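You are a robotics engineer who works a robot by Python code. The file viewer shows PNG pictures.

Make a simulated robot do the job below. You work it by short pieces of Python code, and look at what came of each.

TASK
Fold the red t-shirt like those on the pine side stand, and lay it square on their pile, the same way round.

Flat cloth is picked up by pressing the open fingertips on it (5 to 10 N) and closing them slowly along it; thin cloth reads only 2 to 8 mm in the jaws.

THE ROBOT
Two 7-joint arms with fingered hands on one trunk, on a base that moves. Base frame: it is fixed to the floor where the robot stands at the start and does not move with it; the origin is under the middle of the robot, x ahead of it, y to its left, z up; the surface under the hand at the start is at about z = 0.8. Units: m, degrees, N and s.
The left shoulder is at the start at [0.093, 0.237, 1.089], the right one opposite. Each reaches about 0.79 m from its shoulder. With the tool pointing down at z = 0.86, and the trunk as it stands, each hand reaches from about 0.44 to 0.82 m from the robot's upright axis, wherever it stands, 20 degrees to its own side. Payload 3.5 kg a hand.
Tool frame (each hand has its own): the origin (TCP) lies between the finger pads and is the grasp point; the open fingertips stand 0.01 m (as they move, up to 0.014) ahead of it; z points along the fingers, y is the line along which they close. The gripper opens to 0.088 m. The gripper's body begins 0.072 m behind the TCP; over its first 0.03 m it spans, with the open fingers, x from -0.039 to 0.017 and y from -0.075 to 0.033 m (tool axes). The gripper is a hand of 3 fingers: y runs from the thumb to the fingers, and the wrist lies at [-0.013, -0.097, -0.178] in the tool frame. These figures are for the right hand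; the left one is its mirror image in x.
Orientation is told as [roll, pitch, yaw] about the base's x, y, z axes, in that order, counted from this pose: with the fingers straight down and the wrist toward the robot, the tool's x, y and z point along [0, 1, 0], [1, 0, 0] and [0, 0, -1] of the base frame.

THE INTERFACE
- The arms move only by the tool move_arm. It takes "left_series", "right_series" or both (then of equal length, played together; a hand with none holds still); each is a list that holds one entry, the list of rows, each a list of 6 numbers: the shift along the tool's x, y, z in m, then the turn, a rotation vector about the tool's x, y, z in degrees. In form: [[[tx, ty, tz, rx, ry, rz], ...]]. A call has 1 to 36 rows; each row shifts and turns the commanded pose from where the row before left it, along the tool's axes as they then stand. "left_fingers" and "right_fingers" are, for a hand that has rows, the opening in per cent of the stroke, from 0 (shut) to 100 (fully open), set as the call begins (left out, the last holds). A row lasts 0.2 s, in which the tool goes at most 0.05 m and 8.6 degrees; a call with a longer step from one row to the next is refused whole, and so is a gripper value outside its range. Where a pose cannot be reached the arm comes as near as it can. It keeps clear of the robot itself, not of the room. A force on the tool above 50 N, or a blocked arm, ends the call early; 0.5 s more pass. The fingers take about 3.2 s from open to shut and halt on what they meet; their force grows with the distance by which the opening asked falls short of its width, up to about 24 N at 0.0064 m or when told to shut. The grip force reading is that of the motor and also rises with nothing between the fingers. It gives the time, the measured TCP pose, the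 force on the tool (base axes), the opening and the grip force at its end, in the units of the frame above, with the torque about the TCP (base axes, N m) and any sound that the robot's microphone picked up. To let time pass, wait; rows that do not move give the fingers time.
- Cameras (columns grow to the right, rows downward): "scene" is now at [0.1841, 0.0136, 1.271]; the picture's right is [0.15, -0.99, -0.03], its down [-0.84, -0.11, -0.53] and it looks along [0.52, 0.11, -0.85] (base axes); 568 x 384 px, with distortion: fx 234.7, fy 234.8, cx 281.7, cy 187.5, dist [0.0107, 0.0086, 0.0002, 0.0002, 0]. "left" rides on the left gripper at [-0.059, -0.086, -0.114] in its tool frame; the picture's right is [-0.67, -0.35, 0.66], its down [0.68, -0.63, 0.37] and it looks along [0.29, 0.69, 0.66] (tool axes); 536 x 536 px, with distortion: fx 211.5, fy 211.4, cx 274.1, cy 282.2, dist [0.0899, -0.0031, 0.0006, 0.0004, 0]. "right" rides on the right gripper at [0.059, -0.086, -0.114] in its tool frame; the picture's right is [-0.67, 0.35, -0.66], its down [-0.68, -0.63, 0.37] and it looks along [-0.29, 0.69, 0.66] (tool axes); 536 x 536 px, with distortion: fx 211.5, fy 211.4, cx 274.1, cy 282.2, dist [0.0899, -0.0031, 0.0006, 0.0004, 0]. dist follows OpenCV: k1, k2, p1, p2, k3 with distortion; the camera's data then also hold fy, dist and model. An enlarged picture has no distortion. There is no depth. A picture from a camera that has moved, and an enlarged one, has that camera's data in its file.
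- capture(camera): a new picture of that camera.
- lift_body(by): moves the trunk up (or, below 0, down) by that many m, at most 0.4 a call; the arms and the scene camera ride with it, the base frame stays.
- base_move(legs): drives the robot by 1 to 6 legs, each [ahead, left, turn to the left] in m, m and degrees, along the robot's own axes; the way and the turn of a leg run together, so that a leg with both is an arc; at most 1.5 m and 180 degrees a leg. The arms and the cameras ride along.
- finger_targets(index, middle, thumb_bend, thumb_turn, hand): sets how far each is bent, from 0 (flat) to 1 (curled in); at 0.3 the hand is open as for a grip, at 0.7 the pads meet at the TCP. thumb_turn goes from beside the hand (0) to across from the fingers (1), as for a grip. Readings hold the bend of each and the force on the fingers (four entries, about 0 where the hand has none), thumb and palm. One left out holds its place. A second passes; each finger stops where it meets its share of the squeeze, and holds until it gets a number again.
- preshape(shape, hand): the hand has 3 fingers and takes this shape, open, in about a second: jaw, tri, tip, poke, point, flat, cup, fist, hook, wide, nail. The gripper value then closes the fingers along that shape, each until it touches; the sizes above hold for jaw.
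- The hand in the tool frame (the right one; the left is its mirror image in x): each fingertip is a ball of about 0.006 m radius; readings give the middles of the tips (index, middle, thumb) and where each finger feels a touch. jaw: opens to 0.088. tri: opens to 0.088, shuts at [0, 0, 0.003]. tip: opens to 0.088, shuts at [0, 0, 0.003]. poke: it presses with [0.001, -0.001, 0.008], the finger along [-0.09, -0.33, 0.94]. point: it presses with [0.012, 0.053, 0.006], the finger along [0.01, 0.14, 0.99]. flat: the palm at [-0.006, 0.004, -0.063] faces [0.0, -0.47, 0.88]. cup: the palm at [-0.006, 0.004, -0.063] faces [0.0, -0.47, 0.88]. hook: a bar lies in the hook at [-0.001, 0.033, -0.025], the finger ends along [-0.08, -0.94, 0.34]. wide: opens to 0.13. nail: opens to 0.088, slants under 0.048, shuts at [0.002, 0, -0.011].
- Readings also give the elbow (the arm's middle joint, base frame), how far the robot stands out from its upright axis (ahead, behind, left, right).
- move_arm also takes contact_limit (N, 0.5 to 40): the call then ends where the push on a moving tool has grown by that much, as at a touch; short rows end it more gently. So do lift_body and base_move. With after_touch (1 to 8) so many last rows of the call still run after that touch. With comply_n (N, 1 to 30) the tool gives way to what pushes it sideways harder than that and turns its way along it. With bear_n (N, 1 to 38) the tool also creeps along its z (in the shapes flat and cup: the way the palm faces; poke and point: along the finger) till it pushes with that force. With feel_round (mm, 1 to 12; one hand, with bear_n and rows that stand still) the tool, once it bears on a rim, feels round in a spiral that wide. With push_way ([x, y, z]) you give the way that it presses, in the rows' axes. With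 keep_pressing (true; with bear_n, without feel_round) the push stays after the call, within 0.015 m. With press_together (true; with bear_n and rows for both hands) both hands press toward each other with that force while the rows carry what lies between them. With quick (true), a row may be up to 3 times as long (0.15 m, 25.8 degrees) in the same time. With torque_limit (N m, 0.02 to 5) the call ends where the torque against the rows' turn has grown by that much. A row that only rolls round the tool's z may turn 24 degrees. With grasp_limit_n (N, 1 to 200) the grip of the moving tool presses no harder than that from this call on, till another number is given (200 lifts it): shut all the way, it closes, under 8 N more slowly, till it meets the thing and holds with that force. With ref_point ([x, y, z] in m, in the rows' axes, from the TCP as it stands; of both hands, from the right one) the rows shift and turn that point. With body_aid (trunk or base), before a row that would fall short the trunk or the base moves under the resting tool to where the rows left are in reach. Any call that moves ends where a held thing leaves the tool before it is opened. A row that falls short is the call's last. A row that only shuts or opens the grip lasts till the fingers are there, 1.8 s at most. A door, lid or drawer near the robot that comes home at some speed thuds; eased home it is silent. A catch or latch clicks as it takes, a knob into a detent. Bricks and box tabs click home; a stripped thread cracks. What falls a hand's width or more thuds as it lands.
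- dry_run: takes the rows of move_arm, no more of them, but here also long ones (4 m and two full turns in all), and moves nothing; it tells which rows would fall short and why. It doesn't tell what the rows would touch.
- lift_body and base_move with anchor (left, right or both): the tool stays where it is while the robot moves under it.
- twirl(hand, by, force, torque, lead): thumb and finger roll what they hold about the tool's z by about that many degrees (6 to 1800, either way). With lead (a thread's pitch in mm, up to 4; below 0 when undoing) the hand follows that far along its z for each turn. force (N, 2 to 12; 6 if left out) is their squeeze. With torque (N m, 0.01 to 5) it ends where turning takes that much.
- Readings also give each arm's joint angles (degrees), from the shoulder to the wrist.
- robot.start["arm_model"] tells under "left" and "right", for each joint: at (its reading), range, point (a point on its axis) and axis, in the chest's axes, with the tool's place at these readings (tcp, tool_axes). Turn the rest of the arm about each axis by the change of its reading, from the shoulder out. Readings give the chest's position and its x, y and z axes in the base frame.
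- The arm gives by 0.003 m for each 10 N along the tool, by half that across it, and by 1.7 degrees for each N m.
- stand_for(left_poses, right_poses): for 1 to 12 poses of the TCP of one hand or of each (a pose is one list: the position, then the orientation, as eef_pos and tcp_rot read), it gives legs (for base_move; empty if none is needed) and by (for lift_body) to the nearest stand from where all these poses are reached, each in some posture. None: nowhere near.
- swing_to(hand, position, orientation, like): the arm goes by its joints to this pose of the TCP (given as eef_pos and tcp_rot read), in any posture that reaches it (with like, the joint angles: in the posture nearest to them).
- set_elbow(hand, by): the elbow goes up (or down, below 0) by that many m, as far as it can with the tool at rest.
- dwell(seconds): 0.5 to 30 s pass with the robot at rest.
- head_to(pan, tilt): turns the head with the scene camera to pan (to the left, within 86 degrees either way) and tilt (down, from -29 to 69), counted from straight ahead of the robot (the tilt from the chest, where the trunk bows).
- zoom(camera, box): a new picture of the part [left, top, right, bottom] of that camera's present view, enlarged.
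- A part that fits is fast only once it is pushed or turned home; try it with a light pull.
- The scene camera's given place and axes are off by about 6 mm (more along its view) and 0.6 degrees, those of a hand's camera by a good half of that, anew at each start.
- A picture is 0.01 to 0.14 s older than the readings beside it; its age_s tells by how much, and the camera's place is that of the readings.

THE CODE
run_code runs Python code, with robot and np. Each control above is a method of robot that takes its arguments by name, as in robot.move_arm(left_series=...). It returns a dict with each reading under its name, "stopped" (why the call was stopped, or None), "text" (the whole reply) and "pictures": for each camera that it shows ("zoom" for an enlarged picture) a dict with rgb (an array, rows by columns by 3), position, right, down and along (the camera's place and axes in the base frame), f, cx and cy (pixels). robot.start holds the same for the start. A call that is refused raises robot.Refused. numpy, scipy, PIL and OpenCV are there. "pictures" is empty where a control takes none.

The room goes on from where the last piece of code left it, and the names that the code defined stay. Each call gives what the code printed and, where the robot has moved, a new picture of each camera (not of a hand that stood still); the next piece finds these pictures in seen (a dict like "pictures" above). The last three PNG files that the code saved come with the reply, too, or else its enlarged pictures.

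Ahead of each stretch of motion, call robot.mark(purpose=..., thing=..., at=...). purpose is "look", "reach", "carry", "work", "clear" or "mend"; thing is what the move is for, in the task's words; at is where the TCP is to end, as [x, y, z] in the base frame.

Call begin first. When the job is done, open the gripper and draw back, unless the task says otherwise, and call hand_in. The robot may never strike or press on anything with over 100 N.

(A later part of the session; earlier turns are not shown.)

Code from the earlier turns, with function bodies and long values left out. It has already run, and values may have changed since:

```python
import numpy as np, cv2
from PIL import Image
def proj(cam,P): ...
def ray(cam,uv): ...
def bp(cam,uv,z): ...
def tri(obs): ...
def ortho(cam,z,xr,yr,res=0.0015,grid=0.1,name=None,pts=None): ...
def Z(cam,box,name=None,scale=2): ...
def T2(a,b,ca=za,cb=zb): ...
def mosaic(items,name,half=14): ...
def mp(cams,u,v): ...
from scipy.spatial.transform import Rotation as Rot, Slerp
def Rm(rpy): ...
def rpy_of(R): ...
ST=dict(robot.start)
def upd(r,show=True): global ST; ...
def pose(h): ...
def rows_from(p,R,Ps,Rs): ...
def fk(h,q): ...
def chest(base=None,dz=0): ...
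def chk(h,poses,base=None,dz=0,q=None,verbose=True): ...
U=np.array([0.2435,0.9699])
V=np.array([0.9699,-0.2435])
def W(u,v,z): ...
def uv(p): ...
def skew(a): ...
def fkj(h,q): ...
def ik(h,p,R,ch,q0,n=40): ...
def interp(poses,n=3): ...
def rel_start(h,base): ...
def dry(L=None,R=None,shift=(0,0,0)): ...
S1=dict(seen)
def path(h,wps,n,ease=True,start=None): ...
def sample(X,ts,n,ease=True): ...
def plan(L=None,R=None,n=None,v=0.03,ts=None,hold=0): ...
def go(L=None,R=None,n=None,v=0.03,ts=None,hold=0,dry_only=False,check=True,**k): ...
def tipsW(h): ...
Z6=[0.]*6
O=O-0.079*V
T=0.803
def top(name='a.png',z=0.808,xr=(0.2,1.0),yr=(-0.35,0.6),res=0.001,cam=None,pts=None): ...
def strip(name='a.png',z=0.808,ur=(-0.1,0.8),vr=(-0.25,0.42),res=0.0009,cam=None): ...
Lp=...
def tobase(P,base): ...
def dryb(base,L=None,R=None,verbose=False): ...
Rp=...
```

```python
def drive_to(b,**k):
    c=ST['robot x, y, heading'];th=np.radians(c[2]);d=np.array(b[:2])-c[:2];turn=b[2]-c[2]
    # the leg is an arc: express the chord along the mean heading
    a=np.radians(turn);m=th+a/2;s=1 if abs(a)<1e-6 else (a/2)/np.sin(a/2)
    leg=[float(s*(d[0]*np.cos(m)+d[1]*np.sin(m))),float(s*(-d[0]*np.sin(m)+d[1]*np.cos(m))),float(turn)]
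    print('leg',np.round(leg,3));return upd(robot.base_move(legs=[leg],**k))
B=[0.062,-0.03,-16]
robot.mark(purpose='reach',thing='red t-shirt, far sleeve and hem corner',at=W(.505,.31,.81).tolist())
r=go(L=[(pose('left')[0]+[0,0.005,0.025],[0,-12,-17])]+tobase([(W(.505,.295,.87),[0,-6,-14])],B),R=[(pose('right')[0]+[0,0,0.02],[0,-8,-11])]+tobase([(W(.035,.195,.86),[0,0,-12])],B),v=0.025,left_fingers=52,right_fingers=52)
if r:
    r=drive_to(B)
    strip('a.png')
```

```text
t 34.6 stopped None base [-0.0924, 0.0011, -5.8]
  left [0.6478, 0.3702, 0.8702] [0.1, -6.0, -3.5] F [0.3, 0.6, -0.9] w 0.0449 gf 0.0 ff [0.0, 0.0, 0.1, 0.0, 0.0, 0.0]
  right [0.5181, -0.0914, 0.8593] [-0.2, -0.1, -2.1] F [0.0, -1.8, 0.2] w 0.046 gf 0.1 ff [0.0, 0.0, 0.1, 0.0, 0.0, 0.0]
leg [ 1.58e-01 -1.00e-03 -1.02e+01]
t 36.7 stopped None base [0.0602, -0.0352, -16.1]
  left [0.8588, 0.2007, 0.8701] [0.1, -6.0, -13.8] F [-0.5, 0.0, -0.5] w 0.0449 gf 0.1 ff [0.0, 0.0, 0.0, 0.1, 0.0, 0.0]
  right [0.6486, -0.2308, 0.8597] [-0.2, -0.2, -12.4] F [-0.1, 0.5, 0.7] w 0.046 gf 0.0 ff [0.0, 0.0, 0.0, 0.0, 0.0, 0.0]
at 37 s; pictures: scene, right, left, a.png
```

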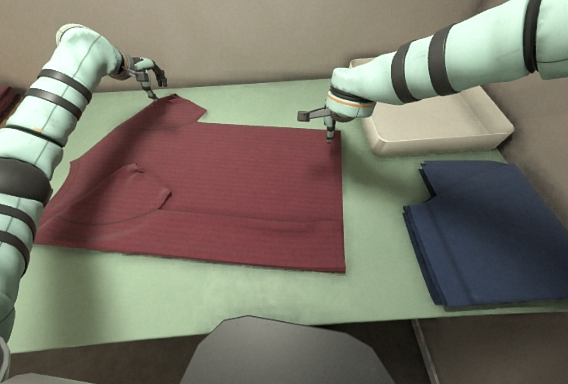

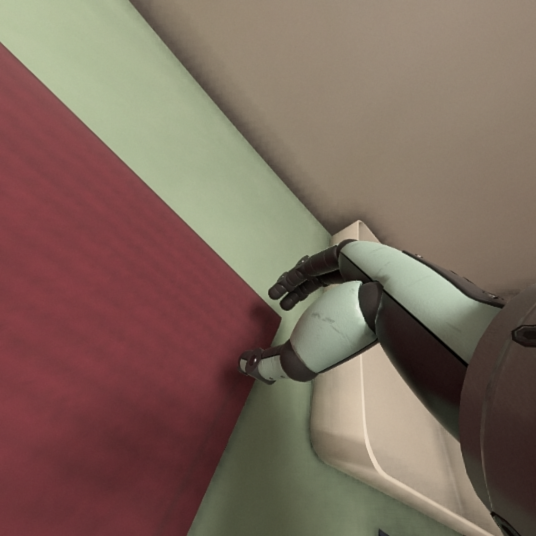

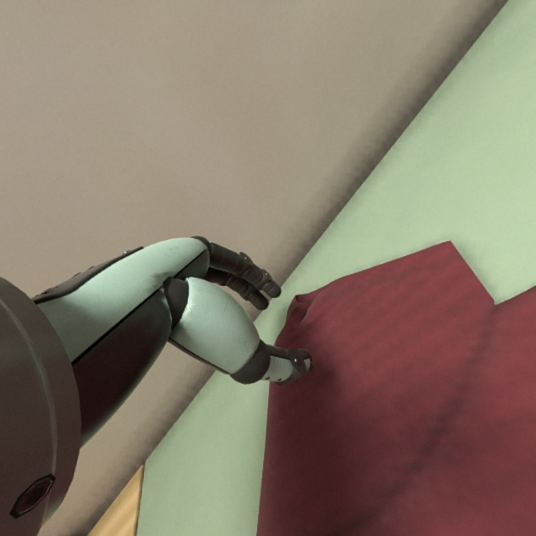

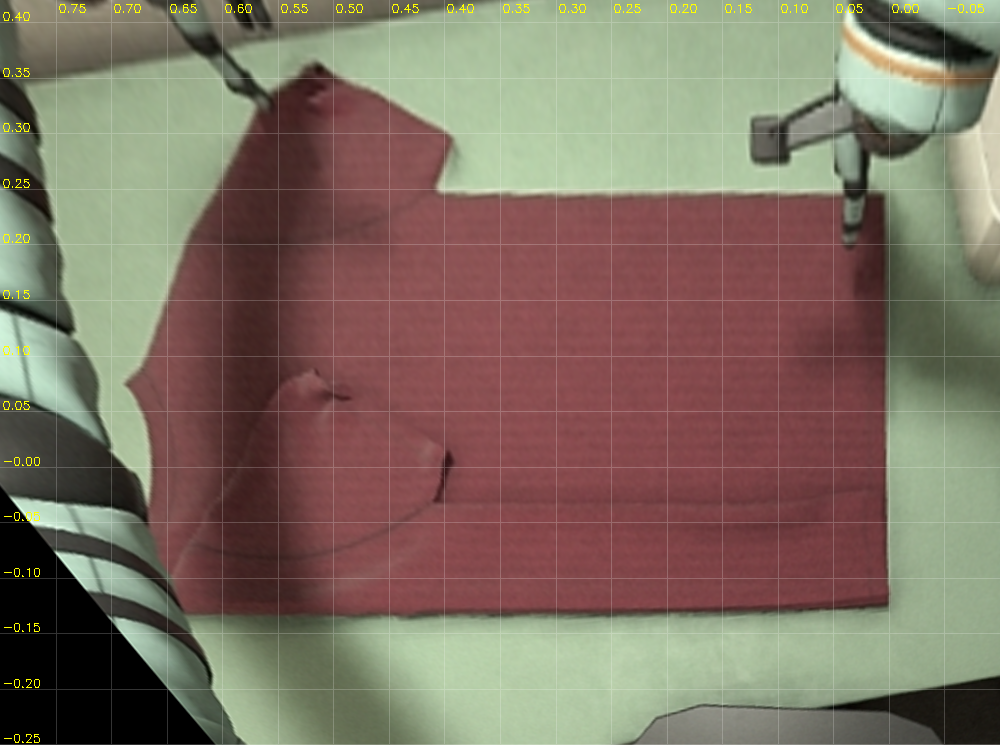

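```python
def local(h,cam,z,ur,vr,res=0.0003,pts=()):
    vs=np.arange(vr[1],vr[0],-res);us=np.arange(ur[1],ur[0],-res);Vv,Uu=np.meshgrid(vs,us,indexing='ij')
    P=np.concatenate([O+Uu[...,None]*U+Vv[...,None]*V,np.full(Uu.shape+(1,),z)],-1);m=proj(cam,P).astype(np.float32)
    im=cv2.remap(np.ascontiguousarray(cam['rgb']),m[...,0],m[...,1],cv2.INTER_CUBIC);ov=im.copy();g=.02
    for v in np.arange(np.ceil(vr[0]/g)*g,vr[1],g):
        y=int(round((vr[1]-v)/res));cv2.line(ov,(0,y),(im.shape[1],y),(255,255,255),1)
        for q in (im,ov): cv2.putText(q,'%.2f'%v,(2,y-2),0,0.4,(255,255,0),1)
    for u in np.arange(np.ceil(ur[0]/g)*g,ur[1],g):
        x=int(round((ur[1]-u)/res));cv2.line(ov,(x,0),(x,im.shape[0]),(255,255,255),1)
        for q in (im,ov): cv2.putText(q,'%.2f'%u,(x+2,12),0,0.4,(255,255,0),1)
    im=cv2.addWeighted(im,.8,ov,.2,0)
    for t in pts:
        a=uv(t);cv2.circle(im,(int((ur[1]-a[0])/res),int((vr[1]-a[1])/res)),int(.006/res),(0,255,255),1)
    return im
def pair(a,b,name):
    H=max(a.shape[0],b.shape[0]);f=lambda x:np.pad(x,((0,H-x.shape[0]),(0,4),(0,0)));Image.fromarray(np.hstack([f(a),f(b)])).save(name)
pair(local('left',seen['left'],0.808,(0.40,0.60),(0.22,0.39),pts=tipsW('left')),local('right',seen['right'],0.807,(-0.04,0.12),(0.12,0.29),pts=tipsW('right')),'a.png')
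Z('left',[240,240,370,370],'b.png',1);
```

```text
at 37 s; pictures: a.png, b.png
```

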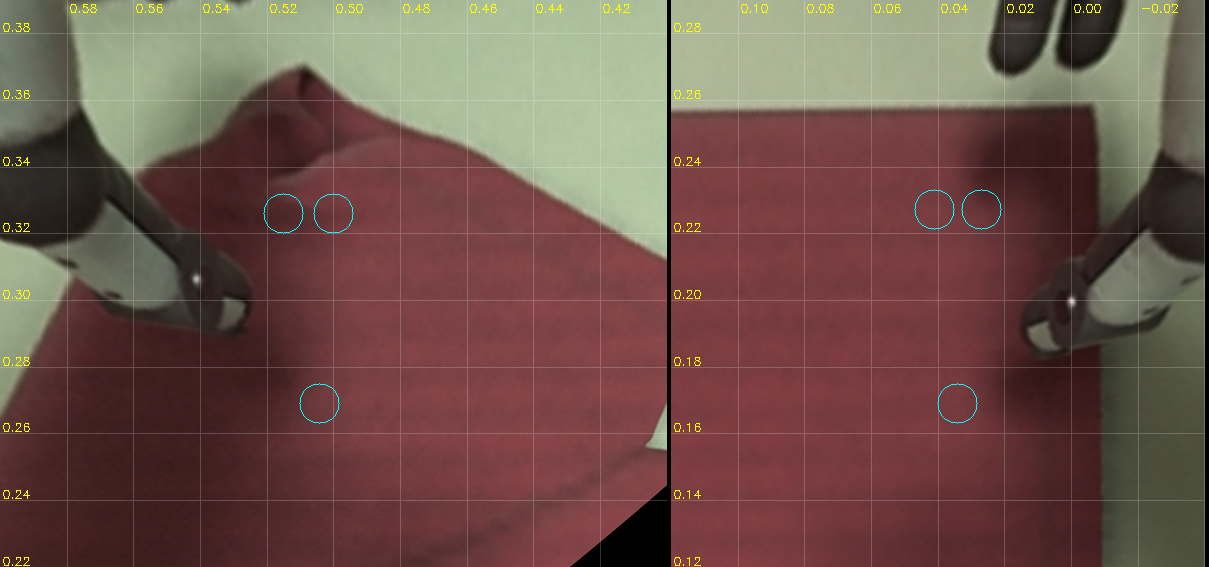

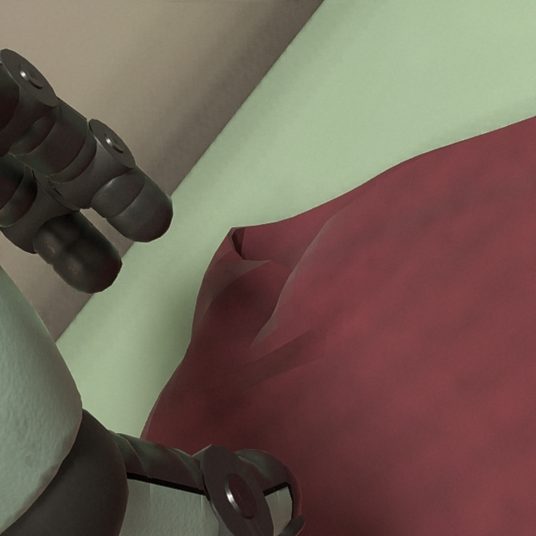

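```python
def pinch(gL,rL,gR,rR,zt=0.811,bear=7,above=0.022):
    L=None if gL is None else [(np.r_[gL[:2],zt+above],rL)];R=None if gR is None else [(np.r_[gR[:2],zt+above],rR)]
    if L: L.append((np.r_[gL[:2],zt+0.003],rL))
    if R: R.append((np.r_[gR[:2],zt+0.003],rR))
    r=go(L=L,R=R,v=0.012)
    if r is None: return None
    hs=[h for h,x in (('left',L),('right',R)) if x]
    r=upd(robot.move_arm(**{h+'_series':[[Z6]*6] for h in hs},bear_n=bear))
    if min(r[h+'_ft_force'][2] for h in hs)<4.5: print('not pressing yet');return r
    return upd(robot.move_arm(**{h+'_series':[[Z6]*4] for h in hs},**{h+'_fingers':0 for h in hs},bear_n=bear))
gL=W(.511,.316,.811);gR=W(.030,.217,.811)
robot.mark(purpose='reach',thing='red t-shirt: pinch the far sleeve and hem corner',at=gL.tolist())
r=pinch(gL,[0,0,-14],gR,[0,0,-13])
if r:
    strip('c.png');Z('left',[220,250,380,410],'a.png',1);Z('right',[190,250,350,410],'b.png',1)
```

```text
t 39.0 stopped None base [0.0601, -0.0351, -16.1]
  left [0.8793, 0.2022, 0.8139] [0.0, 0.2, -13.8] F [-1.0, 0.1, 0.7] w 0.0449 gf 0.0 ff [0.0, 0.0, 0.0, 0.0, 0.1, 0.0]
  right [0.6659, -0.2391, 0.8134] [0.1, 0.1, -12.8] F [-0.7, -1.3, 1.5] w 0.046 gf 0.0 ff [0.1, 0.1, 0.1, 0.0, 0.0, 0.1]
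t 40.3 stopped None base [0.0601, -0.0351, -16.1]
  left [0.8791, 0.2017, 0.8117] [-0.1, -0.2, -13.8] F [-0.6, 0.9, 7.9] w 0.0458 gf 0.0 ff [0.0, 0.0, 0.0, 0.1, 0.0, 0.0]
  right [0.6656, -0.2394, 0.8113] [0.2, 0.0, -12.8] F [-0.9, -1.9, 6.2] w 0.0453 gf 0.1 ff [0.1, 0.0, 0.0, 0.0, 0.0, 0.0]
t 43.5 stopped None base [0.0601, -0.0351, -16.1]
  left [0.8784, 0.2022, 0.8117] [0.0, 0.0, -13.8] F [-0.8, 1.2, 8.2] w 0.0 gf 23.9 ff [0.0, 0.0, 0.1, 0.0, 0.1, 0.0]
  right [0.6645, -0.2392, 0.8117] [0.2, 0.1, -12.8] F [-2.8, -0.9, 5.4] w 0.0 gf 24.2 ff [0.0, 0.0, 0.0, 0.1, 0.1, 0.0]
at 44 s; pictures: scene, right, left, c.png, a.png, b.png
```

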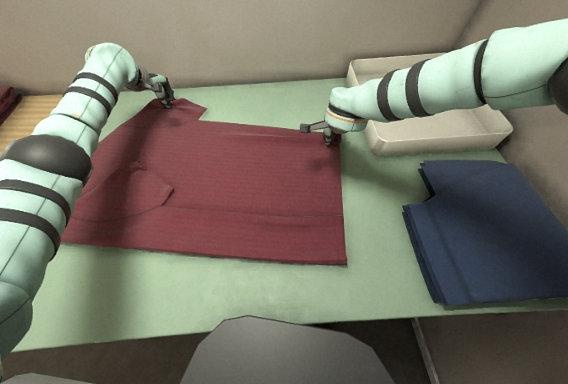

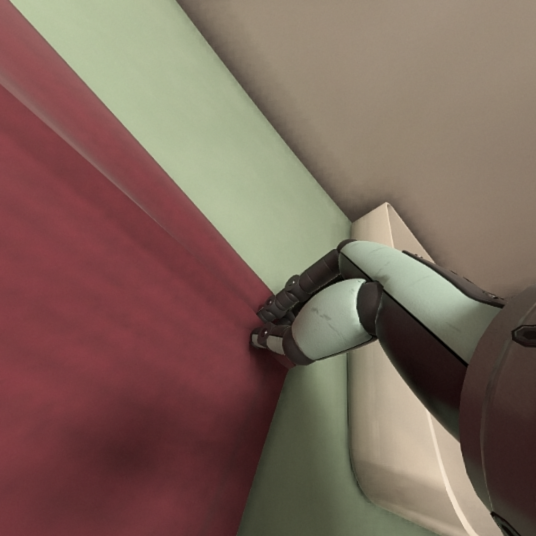

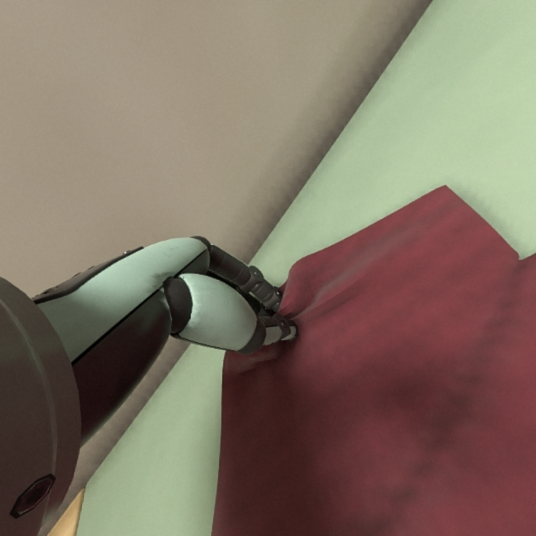

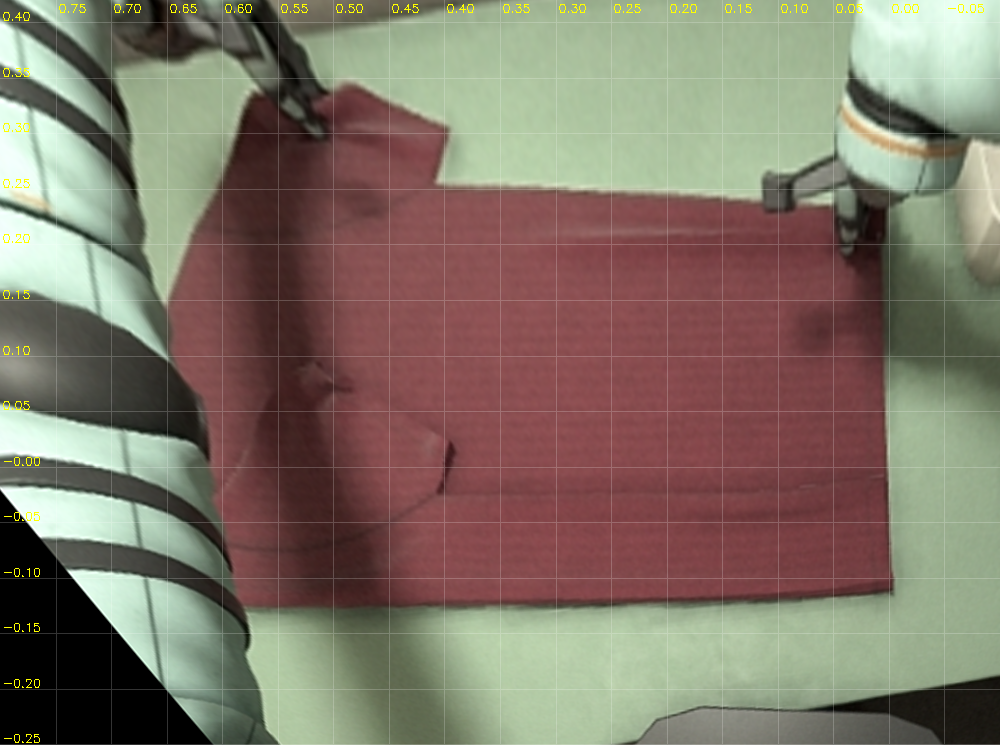

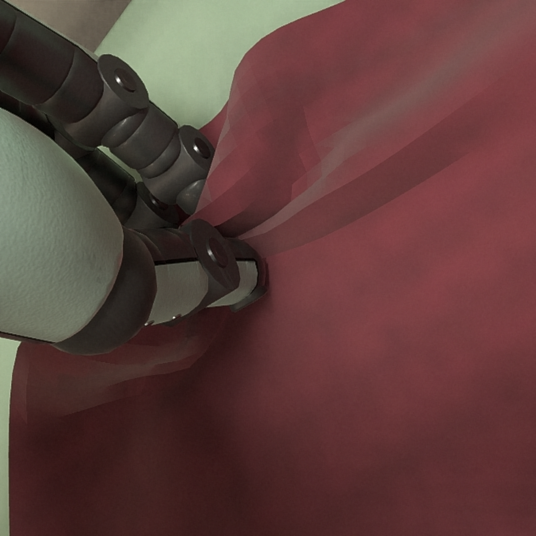

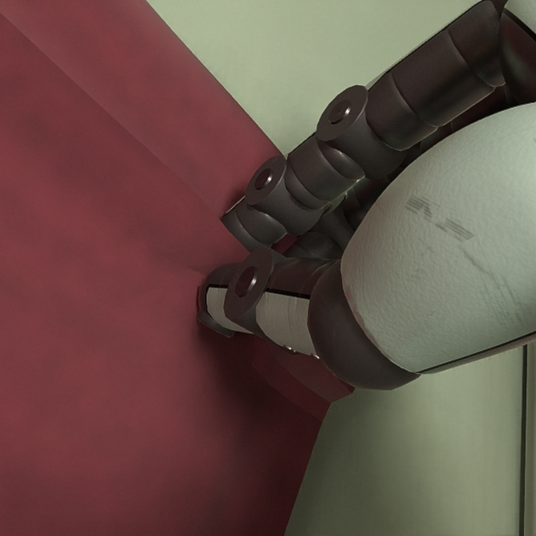

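```python
print(ST['left_fingertips'],ST['right_fingertips'],ST['right_bend'])
robot.mark(purpose='work',thing='red t-shirt: fold the far side in',at=W(.511,-.01,T+.035).tolist())
r=go(L=[(W(.511,.305,T+.04),[0,-2,-14]),(W(.511,.27,T+.095),[0,-6,-14])],R=[(W(.030,.21,T+.028),[0,-1,-13]),(W(.030,.19,T+.055),[0,-3,-13])],v=0.015)
if r: print(ST['left_fingertips'],ST['right_fingertips']);Z('scene',[260,80,410,180],'a.png',1)
```

```text
[[-0.0062, 0.0054, 0.0032], [0.009, 0.0015, 0.0031], [-0.0005, -0.0076, 0.003]] [[0.0038, -0.0001, 0.003], [-0.0116, 0.0029, 0.0034], [0.0004, -0.0116, 0.0027]] [0.71, 0.71, 0.66, 1.0]
t 46.4 stopped None base [0.0601, -0.0351, -16.1]
  left [0.8347, 0.2145, 0.8935] [0.0, -5.9, -14.2] F [-0.2, 0.3, -1.0] w 0.0 gf 23.9 ff [0.0, 0.0, 0.0, 0.0, 0.0, 0.0]
  right [0.6403, -0.2328, 0.8554] [-0.3, -3.2, -13.3] F [0.8, -0.4, 0.1] w 0.0 gf 24.2 ff [0.0, 0.0, 0.0, 0.0, 0.0, 0.0]
[[-0.0062, 0.0054, 0.0032], [0.009, 0.0015, 0.0031], [-0.0005, -0.0076, 0.003]] [[0.0056, 0.0008, 0.0028], [-0.0102, -0.0004, 0.0028], [0.001, -0.0101, 0.0033]]
at 46 s; pictures: scene, right, left, a.png
```

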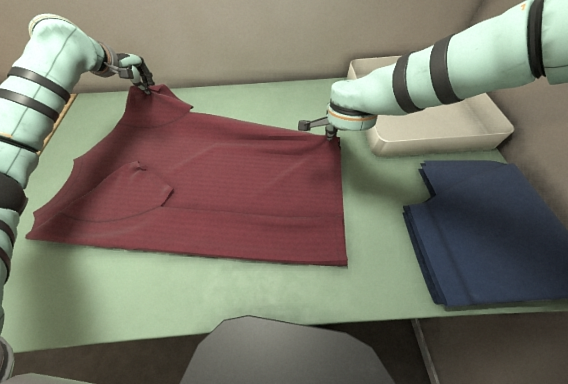

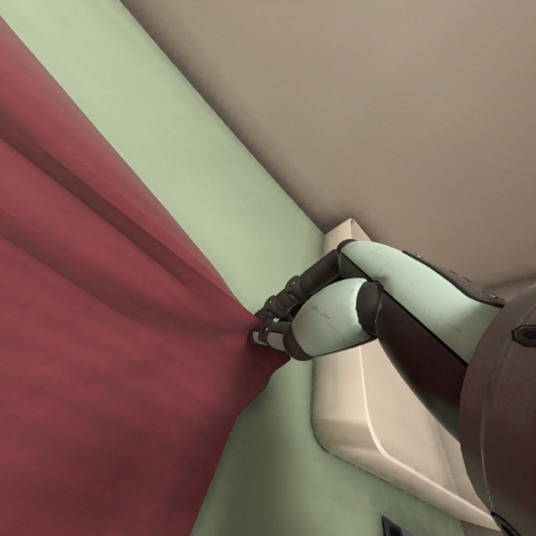

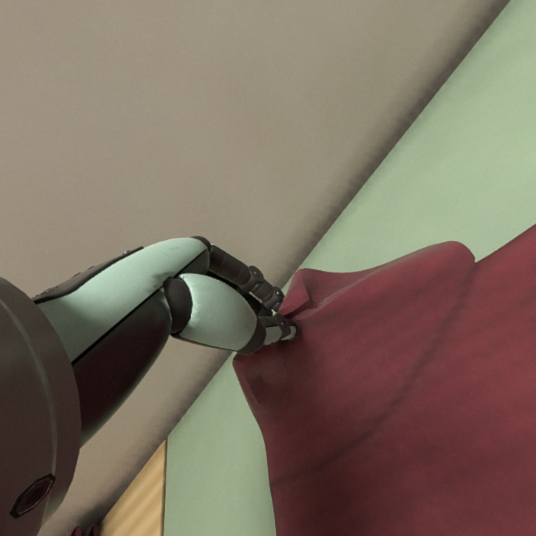

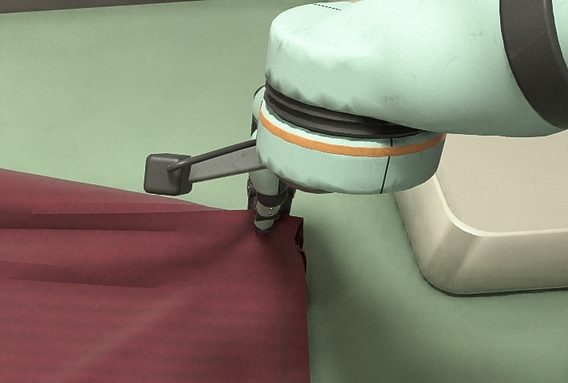

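```python
r=go(L=[(W(.511,.21,T+.135),[0,-10,-14]),(W(.511,.14,T+.148),[0,-14,-15]),(W(.511,.06,T+.112),[0,-18,-16]),(W(.511,.012,T+.055),[0,-20,-17])],
     R=[(W(.030,.168,T+.068),[0,-4,-13]),(W(.030,.143,T+.072),[0,-6,-12]),(W(.030,.112,T+.062),[0,-7,-11]),(W(.030,.088,T+.045),[0,-8,-10])],v=0.018)
if r: strip('a.png')
```

```text
t 51.3 stopped None base [0.0601, -0.0351, -16.1]
  left [0.583, 0.277, 0.8585] [0.0, -20.1, -16.9] F [0.6, 0.4, -0.2] w 0.0 gf 23.9 ff [0.0, 0.0, 0.0, 0.1, 0.0, 0.0]
  right [0.5403, -0.208, 0.8485] [0.2, -7.9, -9.9] F [-0.4, 0.9, 0.6] w 0.0 gf 24.2 ff [0.0, 0.0, 0.1, 0.1, 0.1, 0.0]
at 51 s; pictures: scene, right, left, a.png
```

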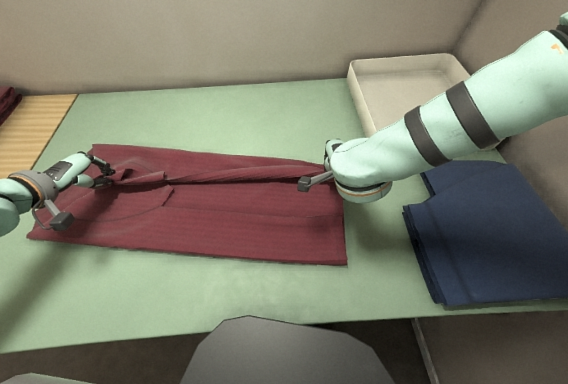

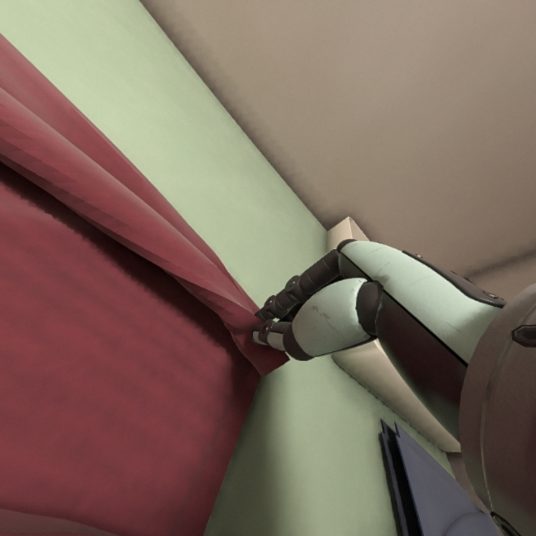

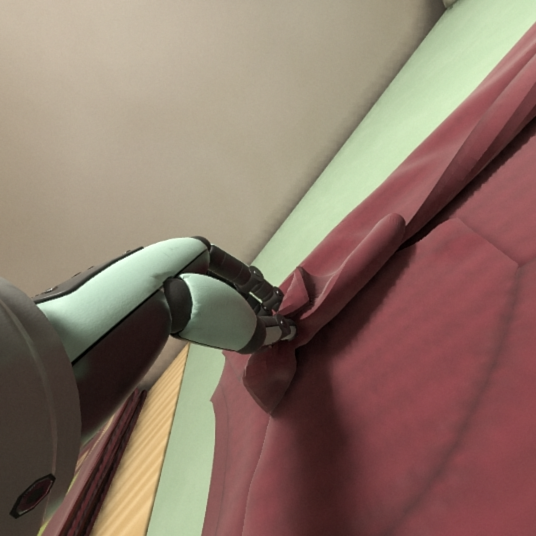

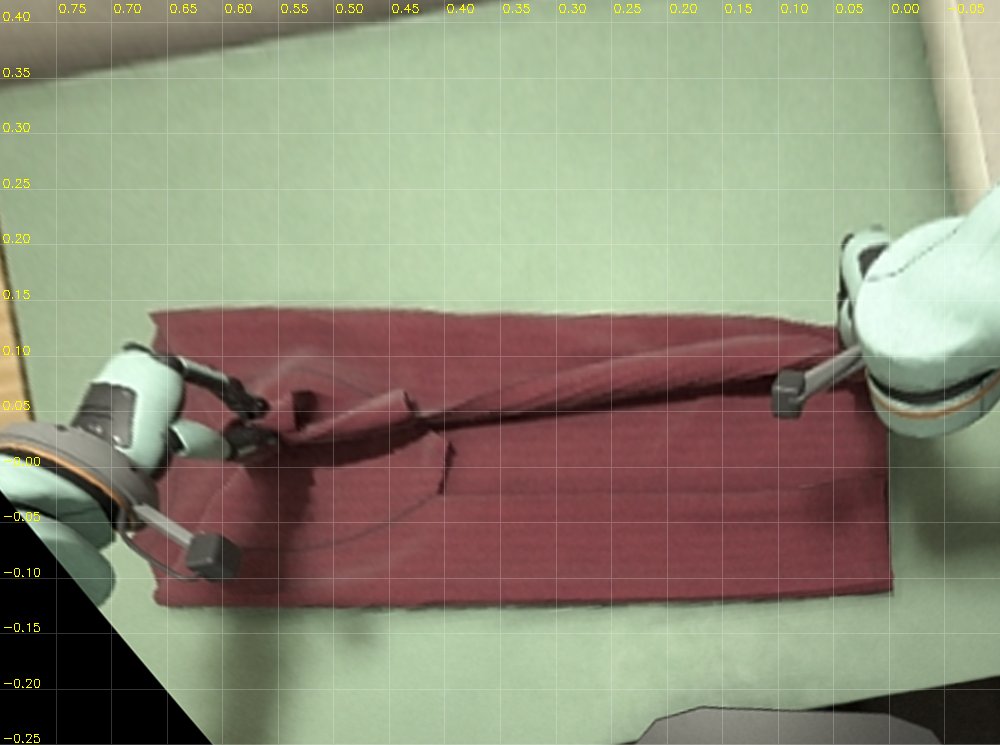

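```python
r=go(L=[(W(.511,.002,T+.036),[0,-20,-17])],R=[(W(.030,.092,T+.027),[0,-8,-10])],v=0.012)
if r:
    strip('a.png')
    robot.mark(purpose='clear',thing='red t-shirt: let go of the far side',at=W(.511,-.008,T+.04).tolist())
    r=go(L=[(W(.511,-.006,T+.04),[0,-12,-17])],R=[(W(.030,.086,T+.031),[0,-4,-10])],n=7,left_fingers=50,right_fingers=50)
    strip('b.png');Z('scene',[70,120,370,240],'c.png')
```

```text
t 53.2 stopped None base [0.0601, -0.0351, -16.1]
  left [0.5747, 0.2789, 0.8384] [0.0, -20.0, -16.9] F [0.0, 1.1, 0.7] w 0.0 gf 24.3 ff [0.0, 0.1, 0.0, 0.0, 0.1, 0.0]
  right [0.5444, -0.2095, 0.83] [0.2, -7.9, -9.9] F [-0.4, -0.7, 1.5] w 0.0 gf 23.7 ff [0.1, 0.1, 0.0, 0.0, 0.0, 0.0]
t 55.0 stopped None base [0.0601, -0.0351, -16.1]
  left [0.5669, 0.2819, 0.8427] [-0.1, -12.0, -17.3] F [1.0, 0.9, 0.8] w 0.0442 gf 0.1 ff [0.0, 0.0, 0.0, 0.0, 0.1, 0.0]
  right [0.5391, -0.2074, 0.8336] [-0.2, -4.3, -10.2] F [0.2, -0.6, 0.8] w 0.0439 gf 0.2 ff [0.0, 0.0, 0.1, 0.1, 0.1, 0.1]
at 55 s; pictures: scene, right, left, a.png, b.png, c.png
```

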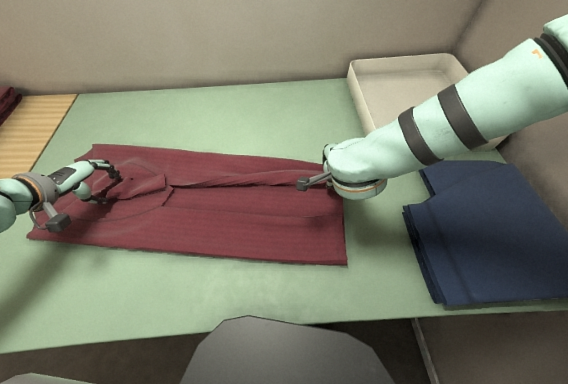

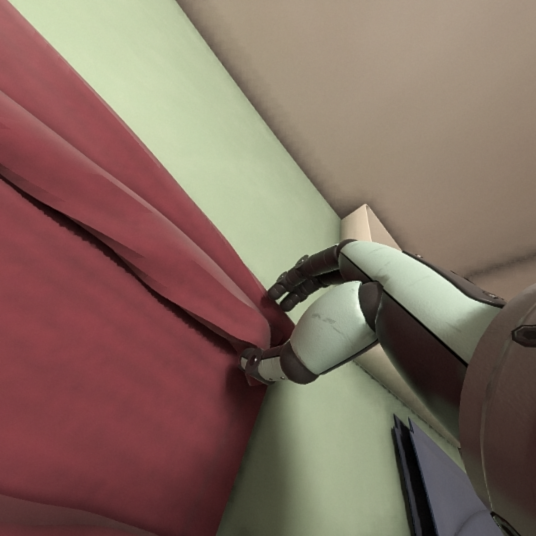

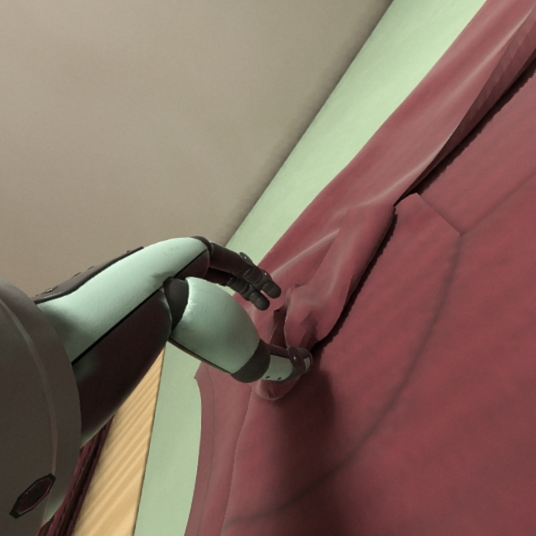

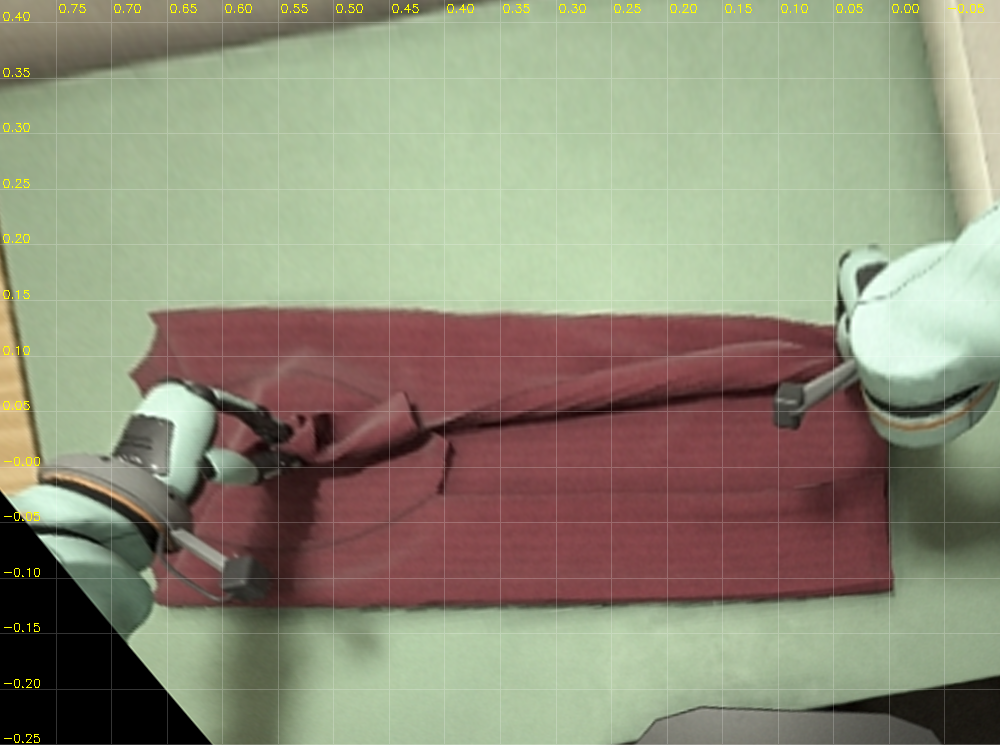

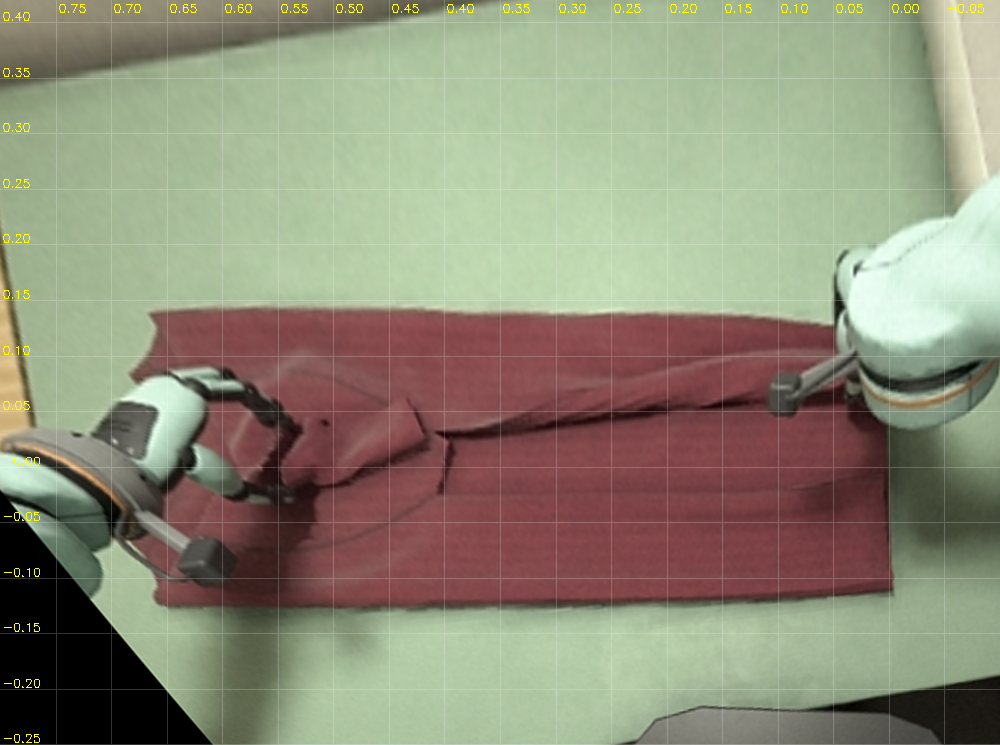

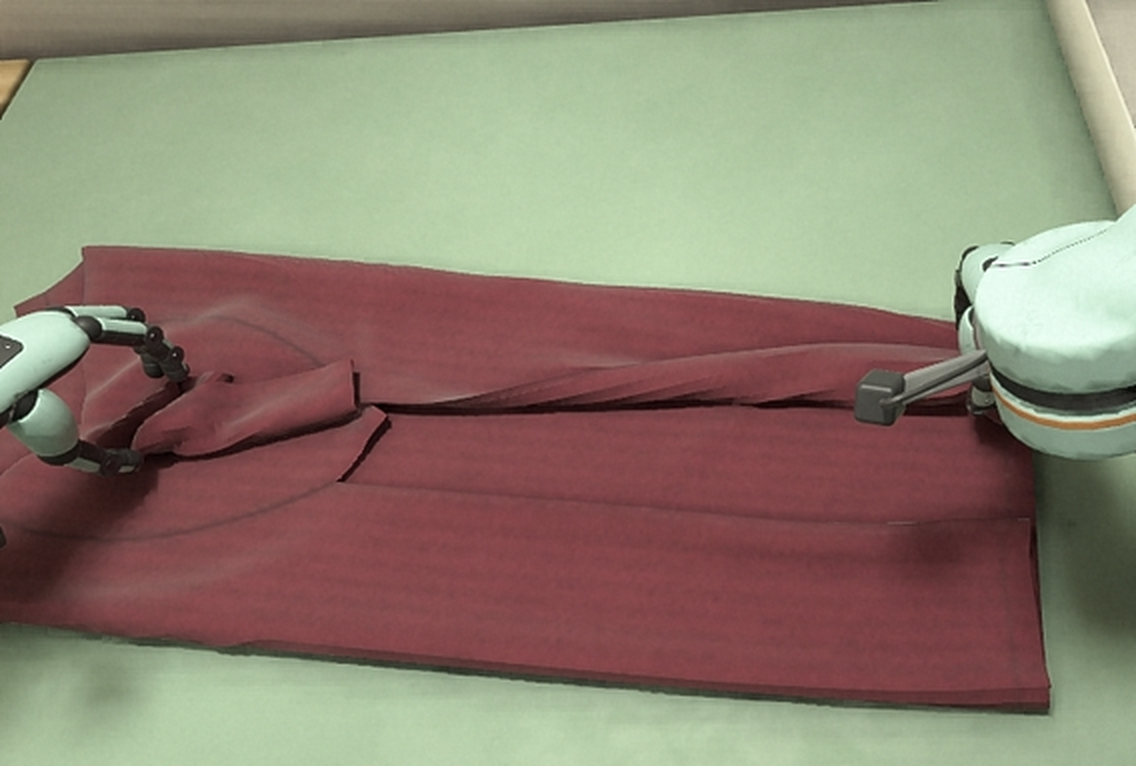

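```python
robot.mark(purpose='work',thing='red t-shirt: brush the far cuff and hem corner flat',at=W(.462,-.115,.837).tolist())
r=go(L=[(W(.498,.020,.848),[0,6,-17]),(W(.494,.016,.838),[0,14,-17]),(W(.478,-.05,.837),[0,14,-17]),(W(.462,-.115,.837),[0,14,-17])],
     R=[(W(.045,.088,.840),[0,8,-10]),(W(.05,.074,.833),[0,12,-10]),(W(.05,.035,.830),[0,12,-10]),(W(.05,-.018,.831),[0,13,-10])],v=0.012)
if r: strip('b.png');Z('scene',[70,120,370,260],'c.png')
```

```text
t 59.0 stopped None base [0.0601, -0.0351, -16.1]
  left [0.4493, 0.2597, 0.8372] [0.1, 13.9, -16.8] F [-0.6, 0.2, 0.3] w 0.0442 gf 0.2 ff [0.1, 0.0, 0.1, 0.0, 0.0, 0.0]
  right [0.4422, -0.1627, 0.8317] [-0.1, 13.0, -10.1] F [0.4, -1.8, -0.9] w 0.0439 gf 0.0 ff [0.1, 0.0, 0.0, 0.1, 0.1, 0.0]
at 59 s; pictures: scene, right, left, b.png, c.png
```

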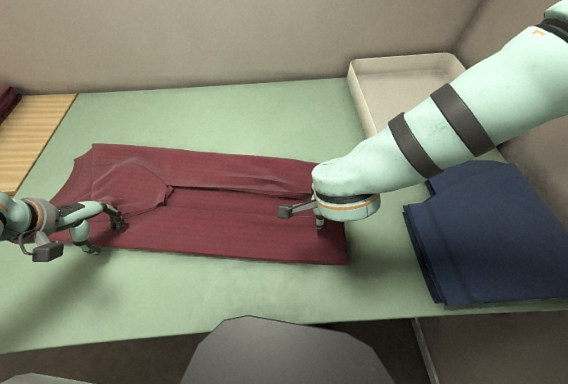

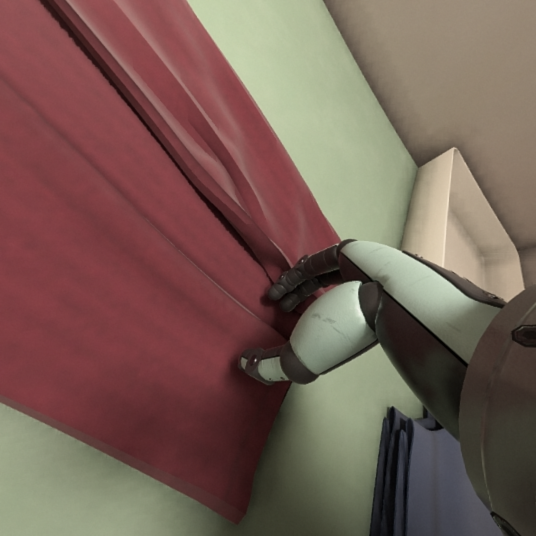

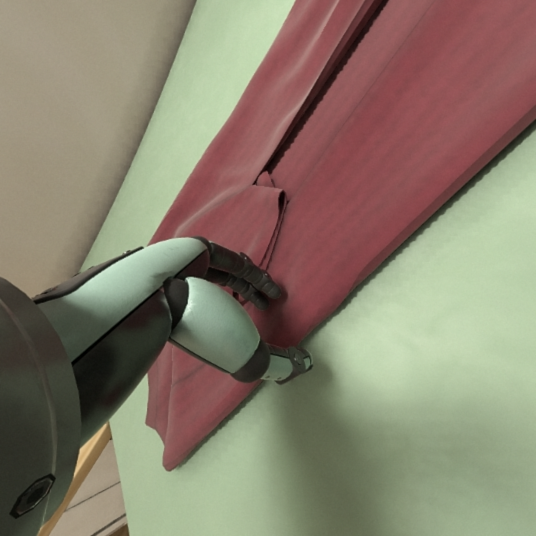

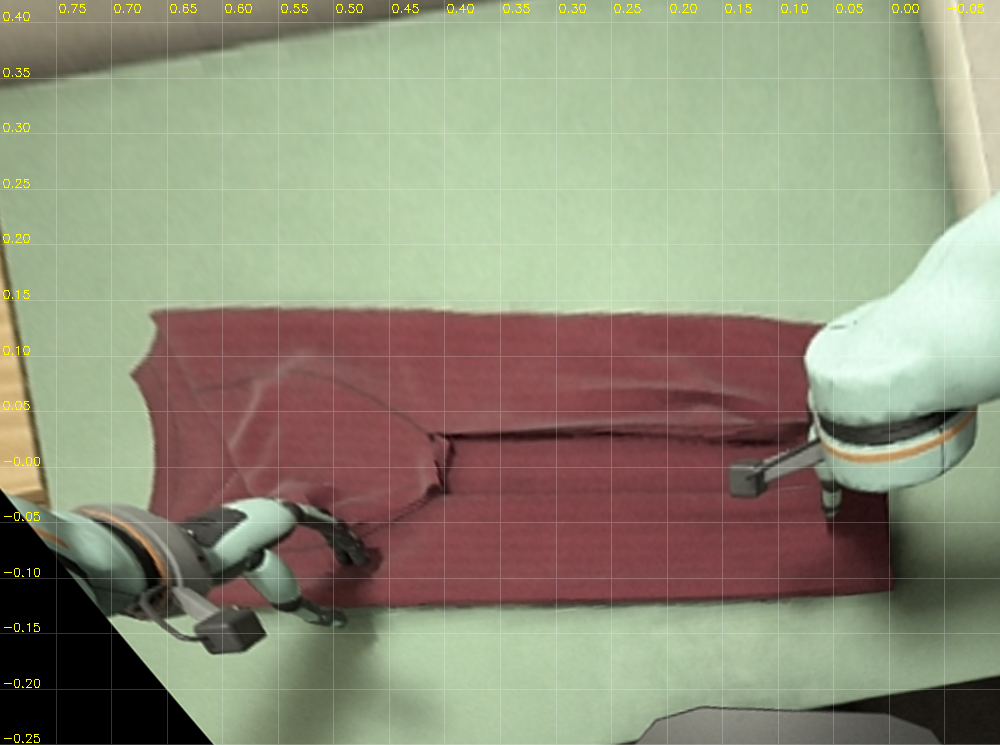

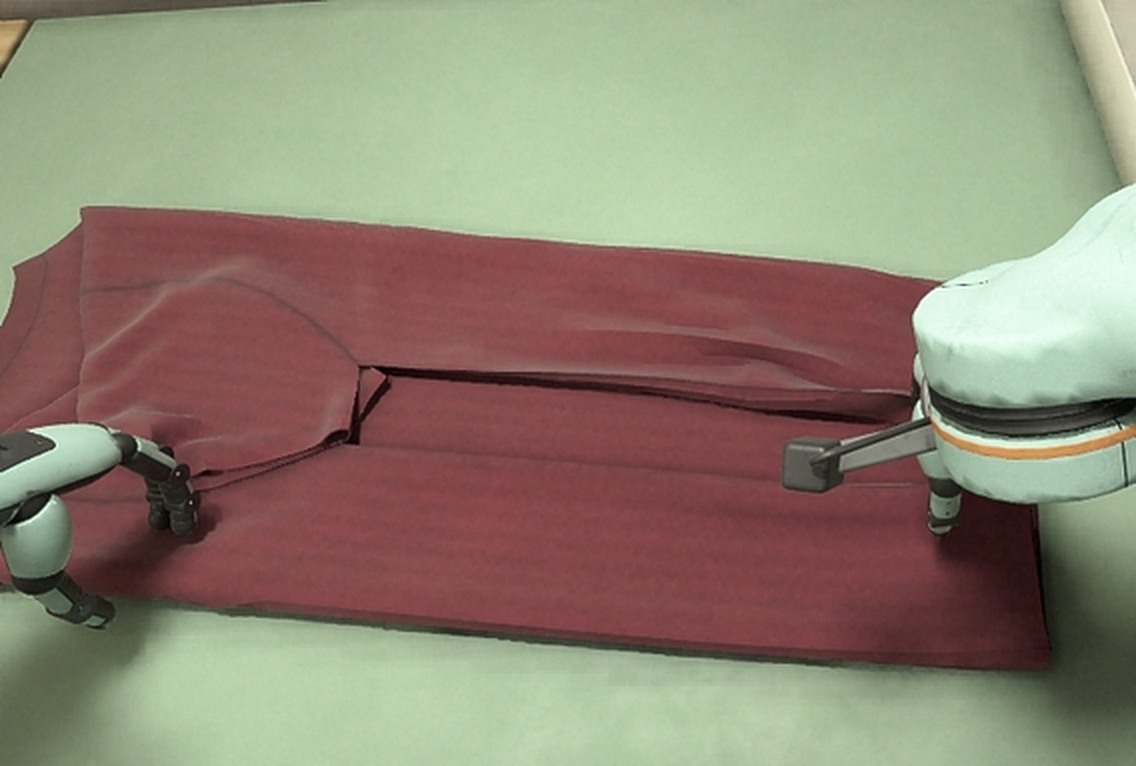

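```python
c=robot.capture(camera='scene')['pictures']['scene']
print('table/wall right',[np.round(bp(c,p,0.8),3) for p in [(497,148),(565,210)]])
print('S1',[np.round(bp(S1['scene'],p,0.8),3) for p in [(547,133),(567,153)]])
ortho(S1['scene'],0.8,(-0.1,1.1),(-1.2,0.2),res=0.002,name='a.png')
Image.fromarray(np.hstack([cv2.resize(S1['scene']['rgb'][200:,330:],None,fx=3,fy=3,interpolation=cv2.INTER_CUBIC)])).save('b.png')
pair(local('left',seen['left'],0.81,(0.50,0.74),(-0.16,0.16),res=0.0005),local('right',seen['right'],0.812,(-0.05,0.25),(-0.16,0.18),res=0.0005),'c.png')
print(ST['left_joint angles'],ST['right_joint angles'])
```

```text
table/wall right [array([ 0.569, -0.638,  0.8  ]), array([ 0.392, -0.666,  0.8  ])]
S1 [array([ 0.564, -0.644,  0.8  ]), array([ 0.498, -0.653,  0.8  ])]
[-32.8, 70.2, 34.7, 142.9, 89.4, -86.2, 57.4] [129.3, 32.9, -120.0, 124.3, -130.3, 58.7, -74.7]
at 59 s; pictures: a.png, b.png, c.png
```

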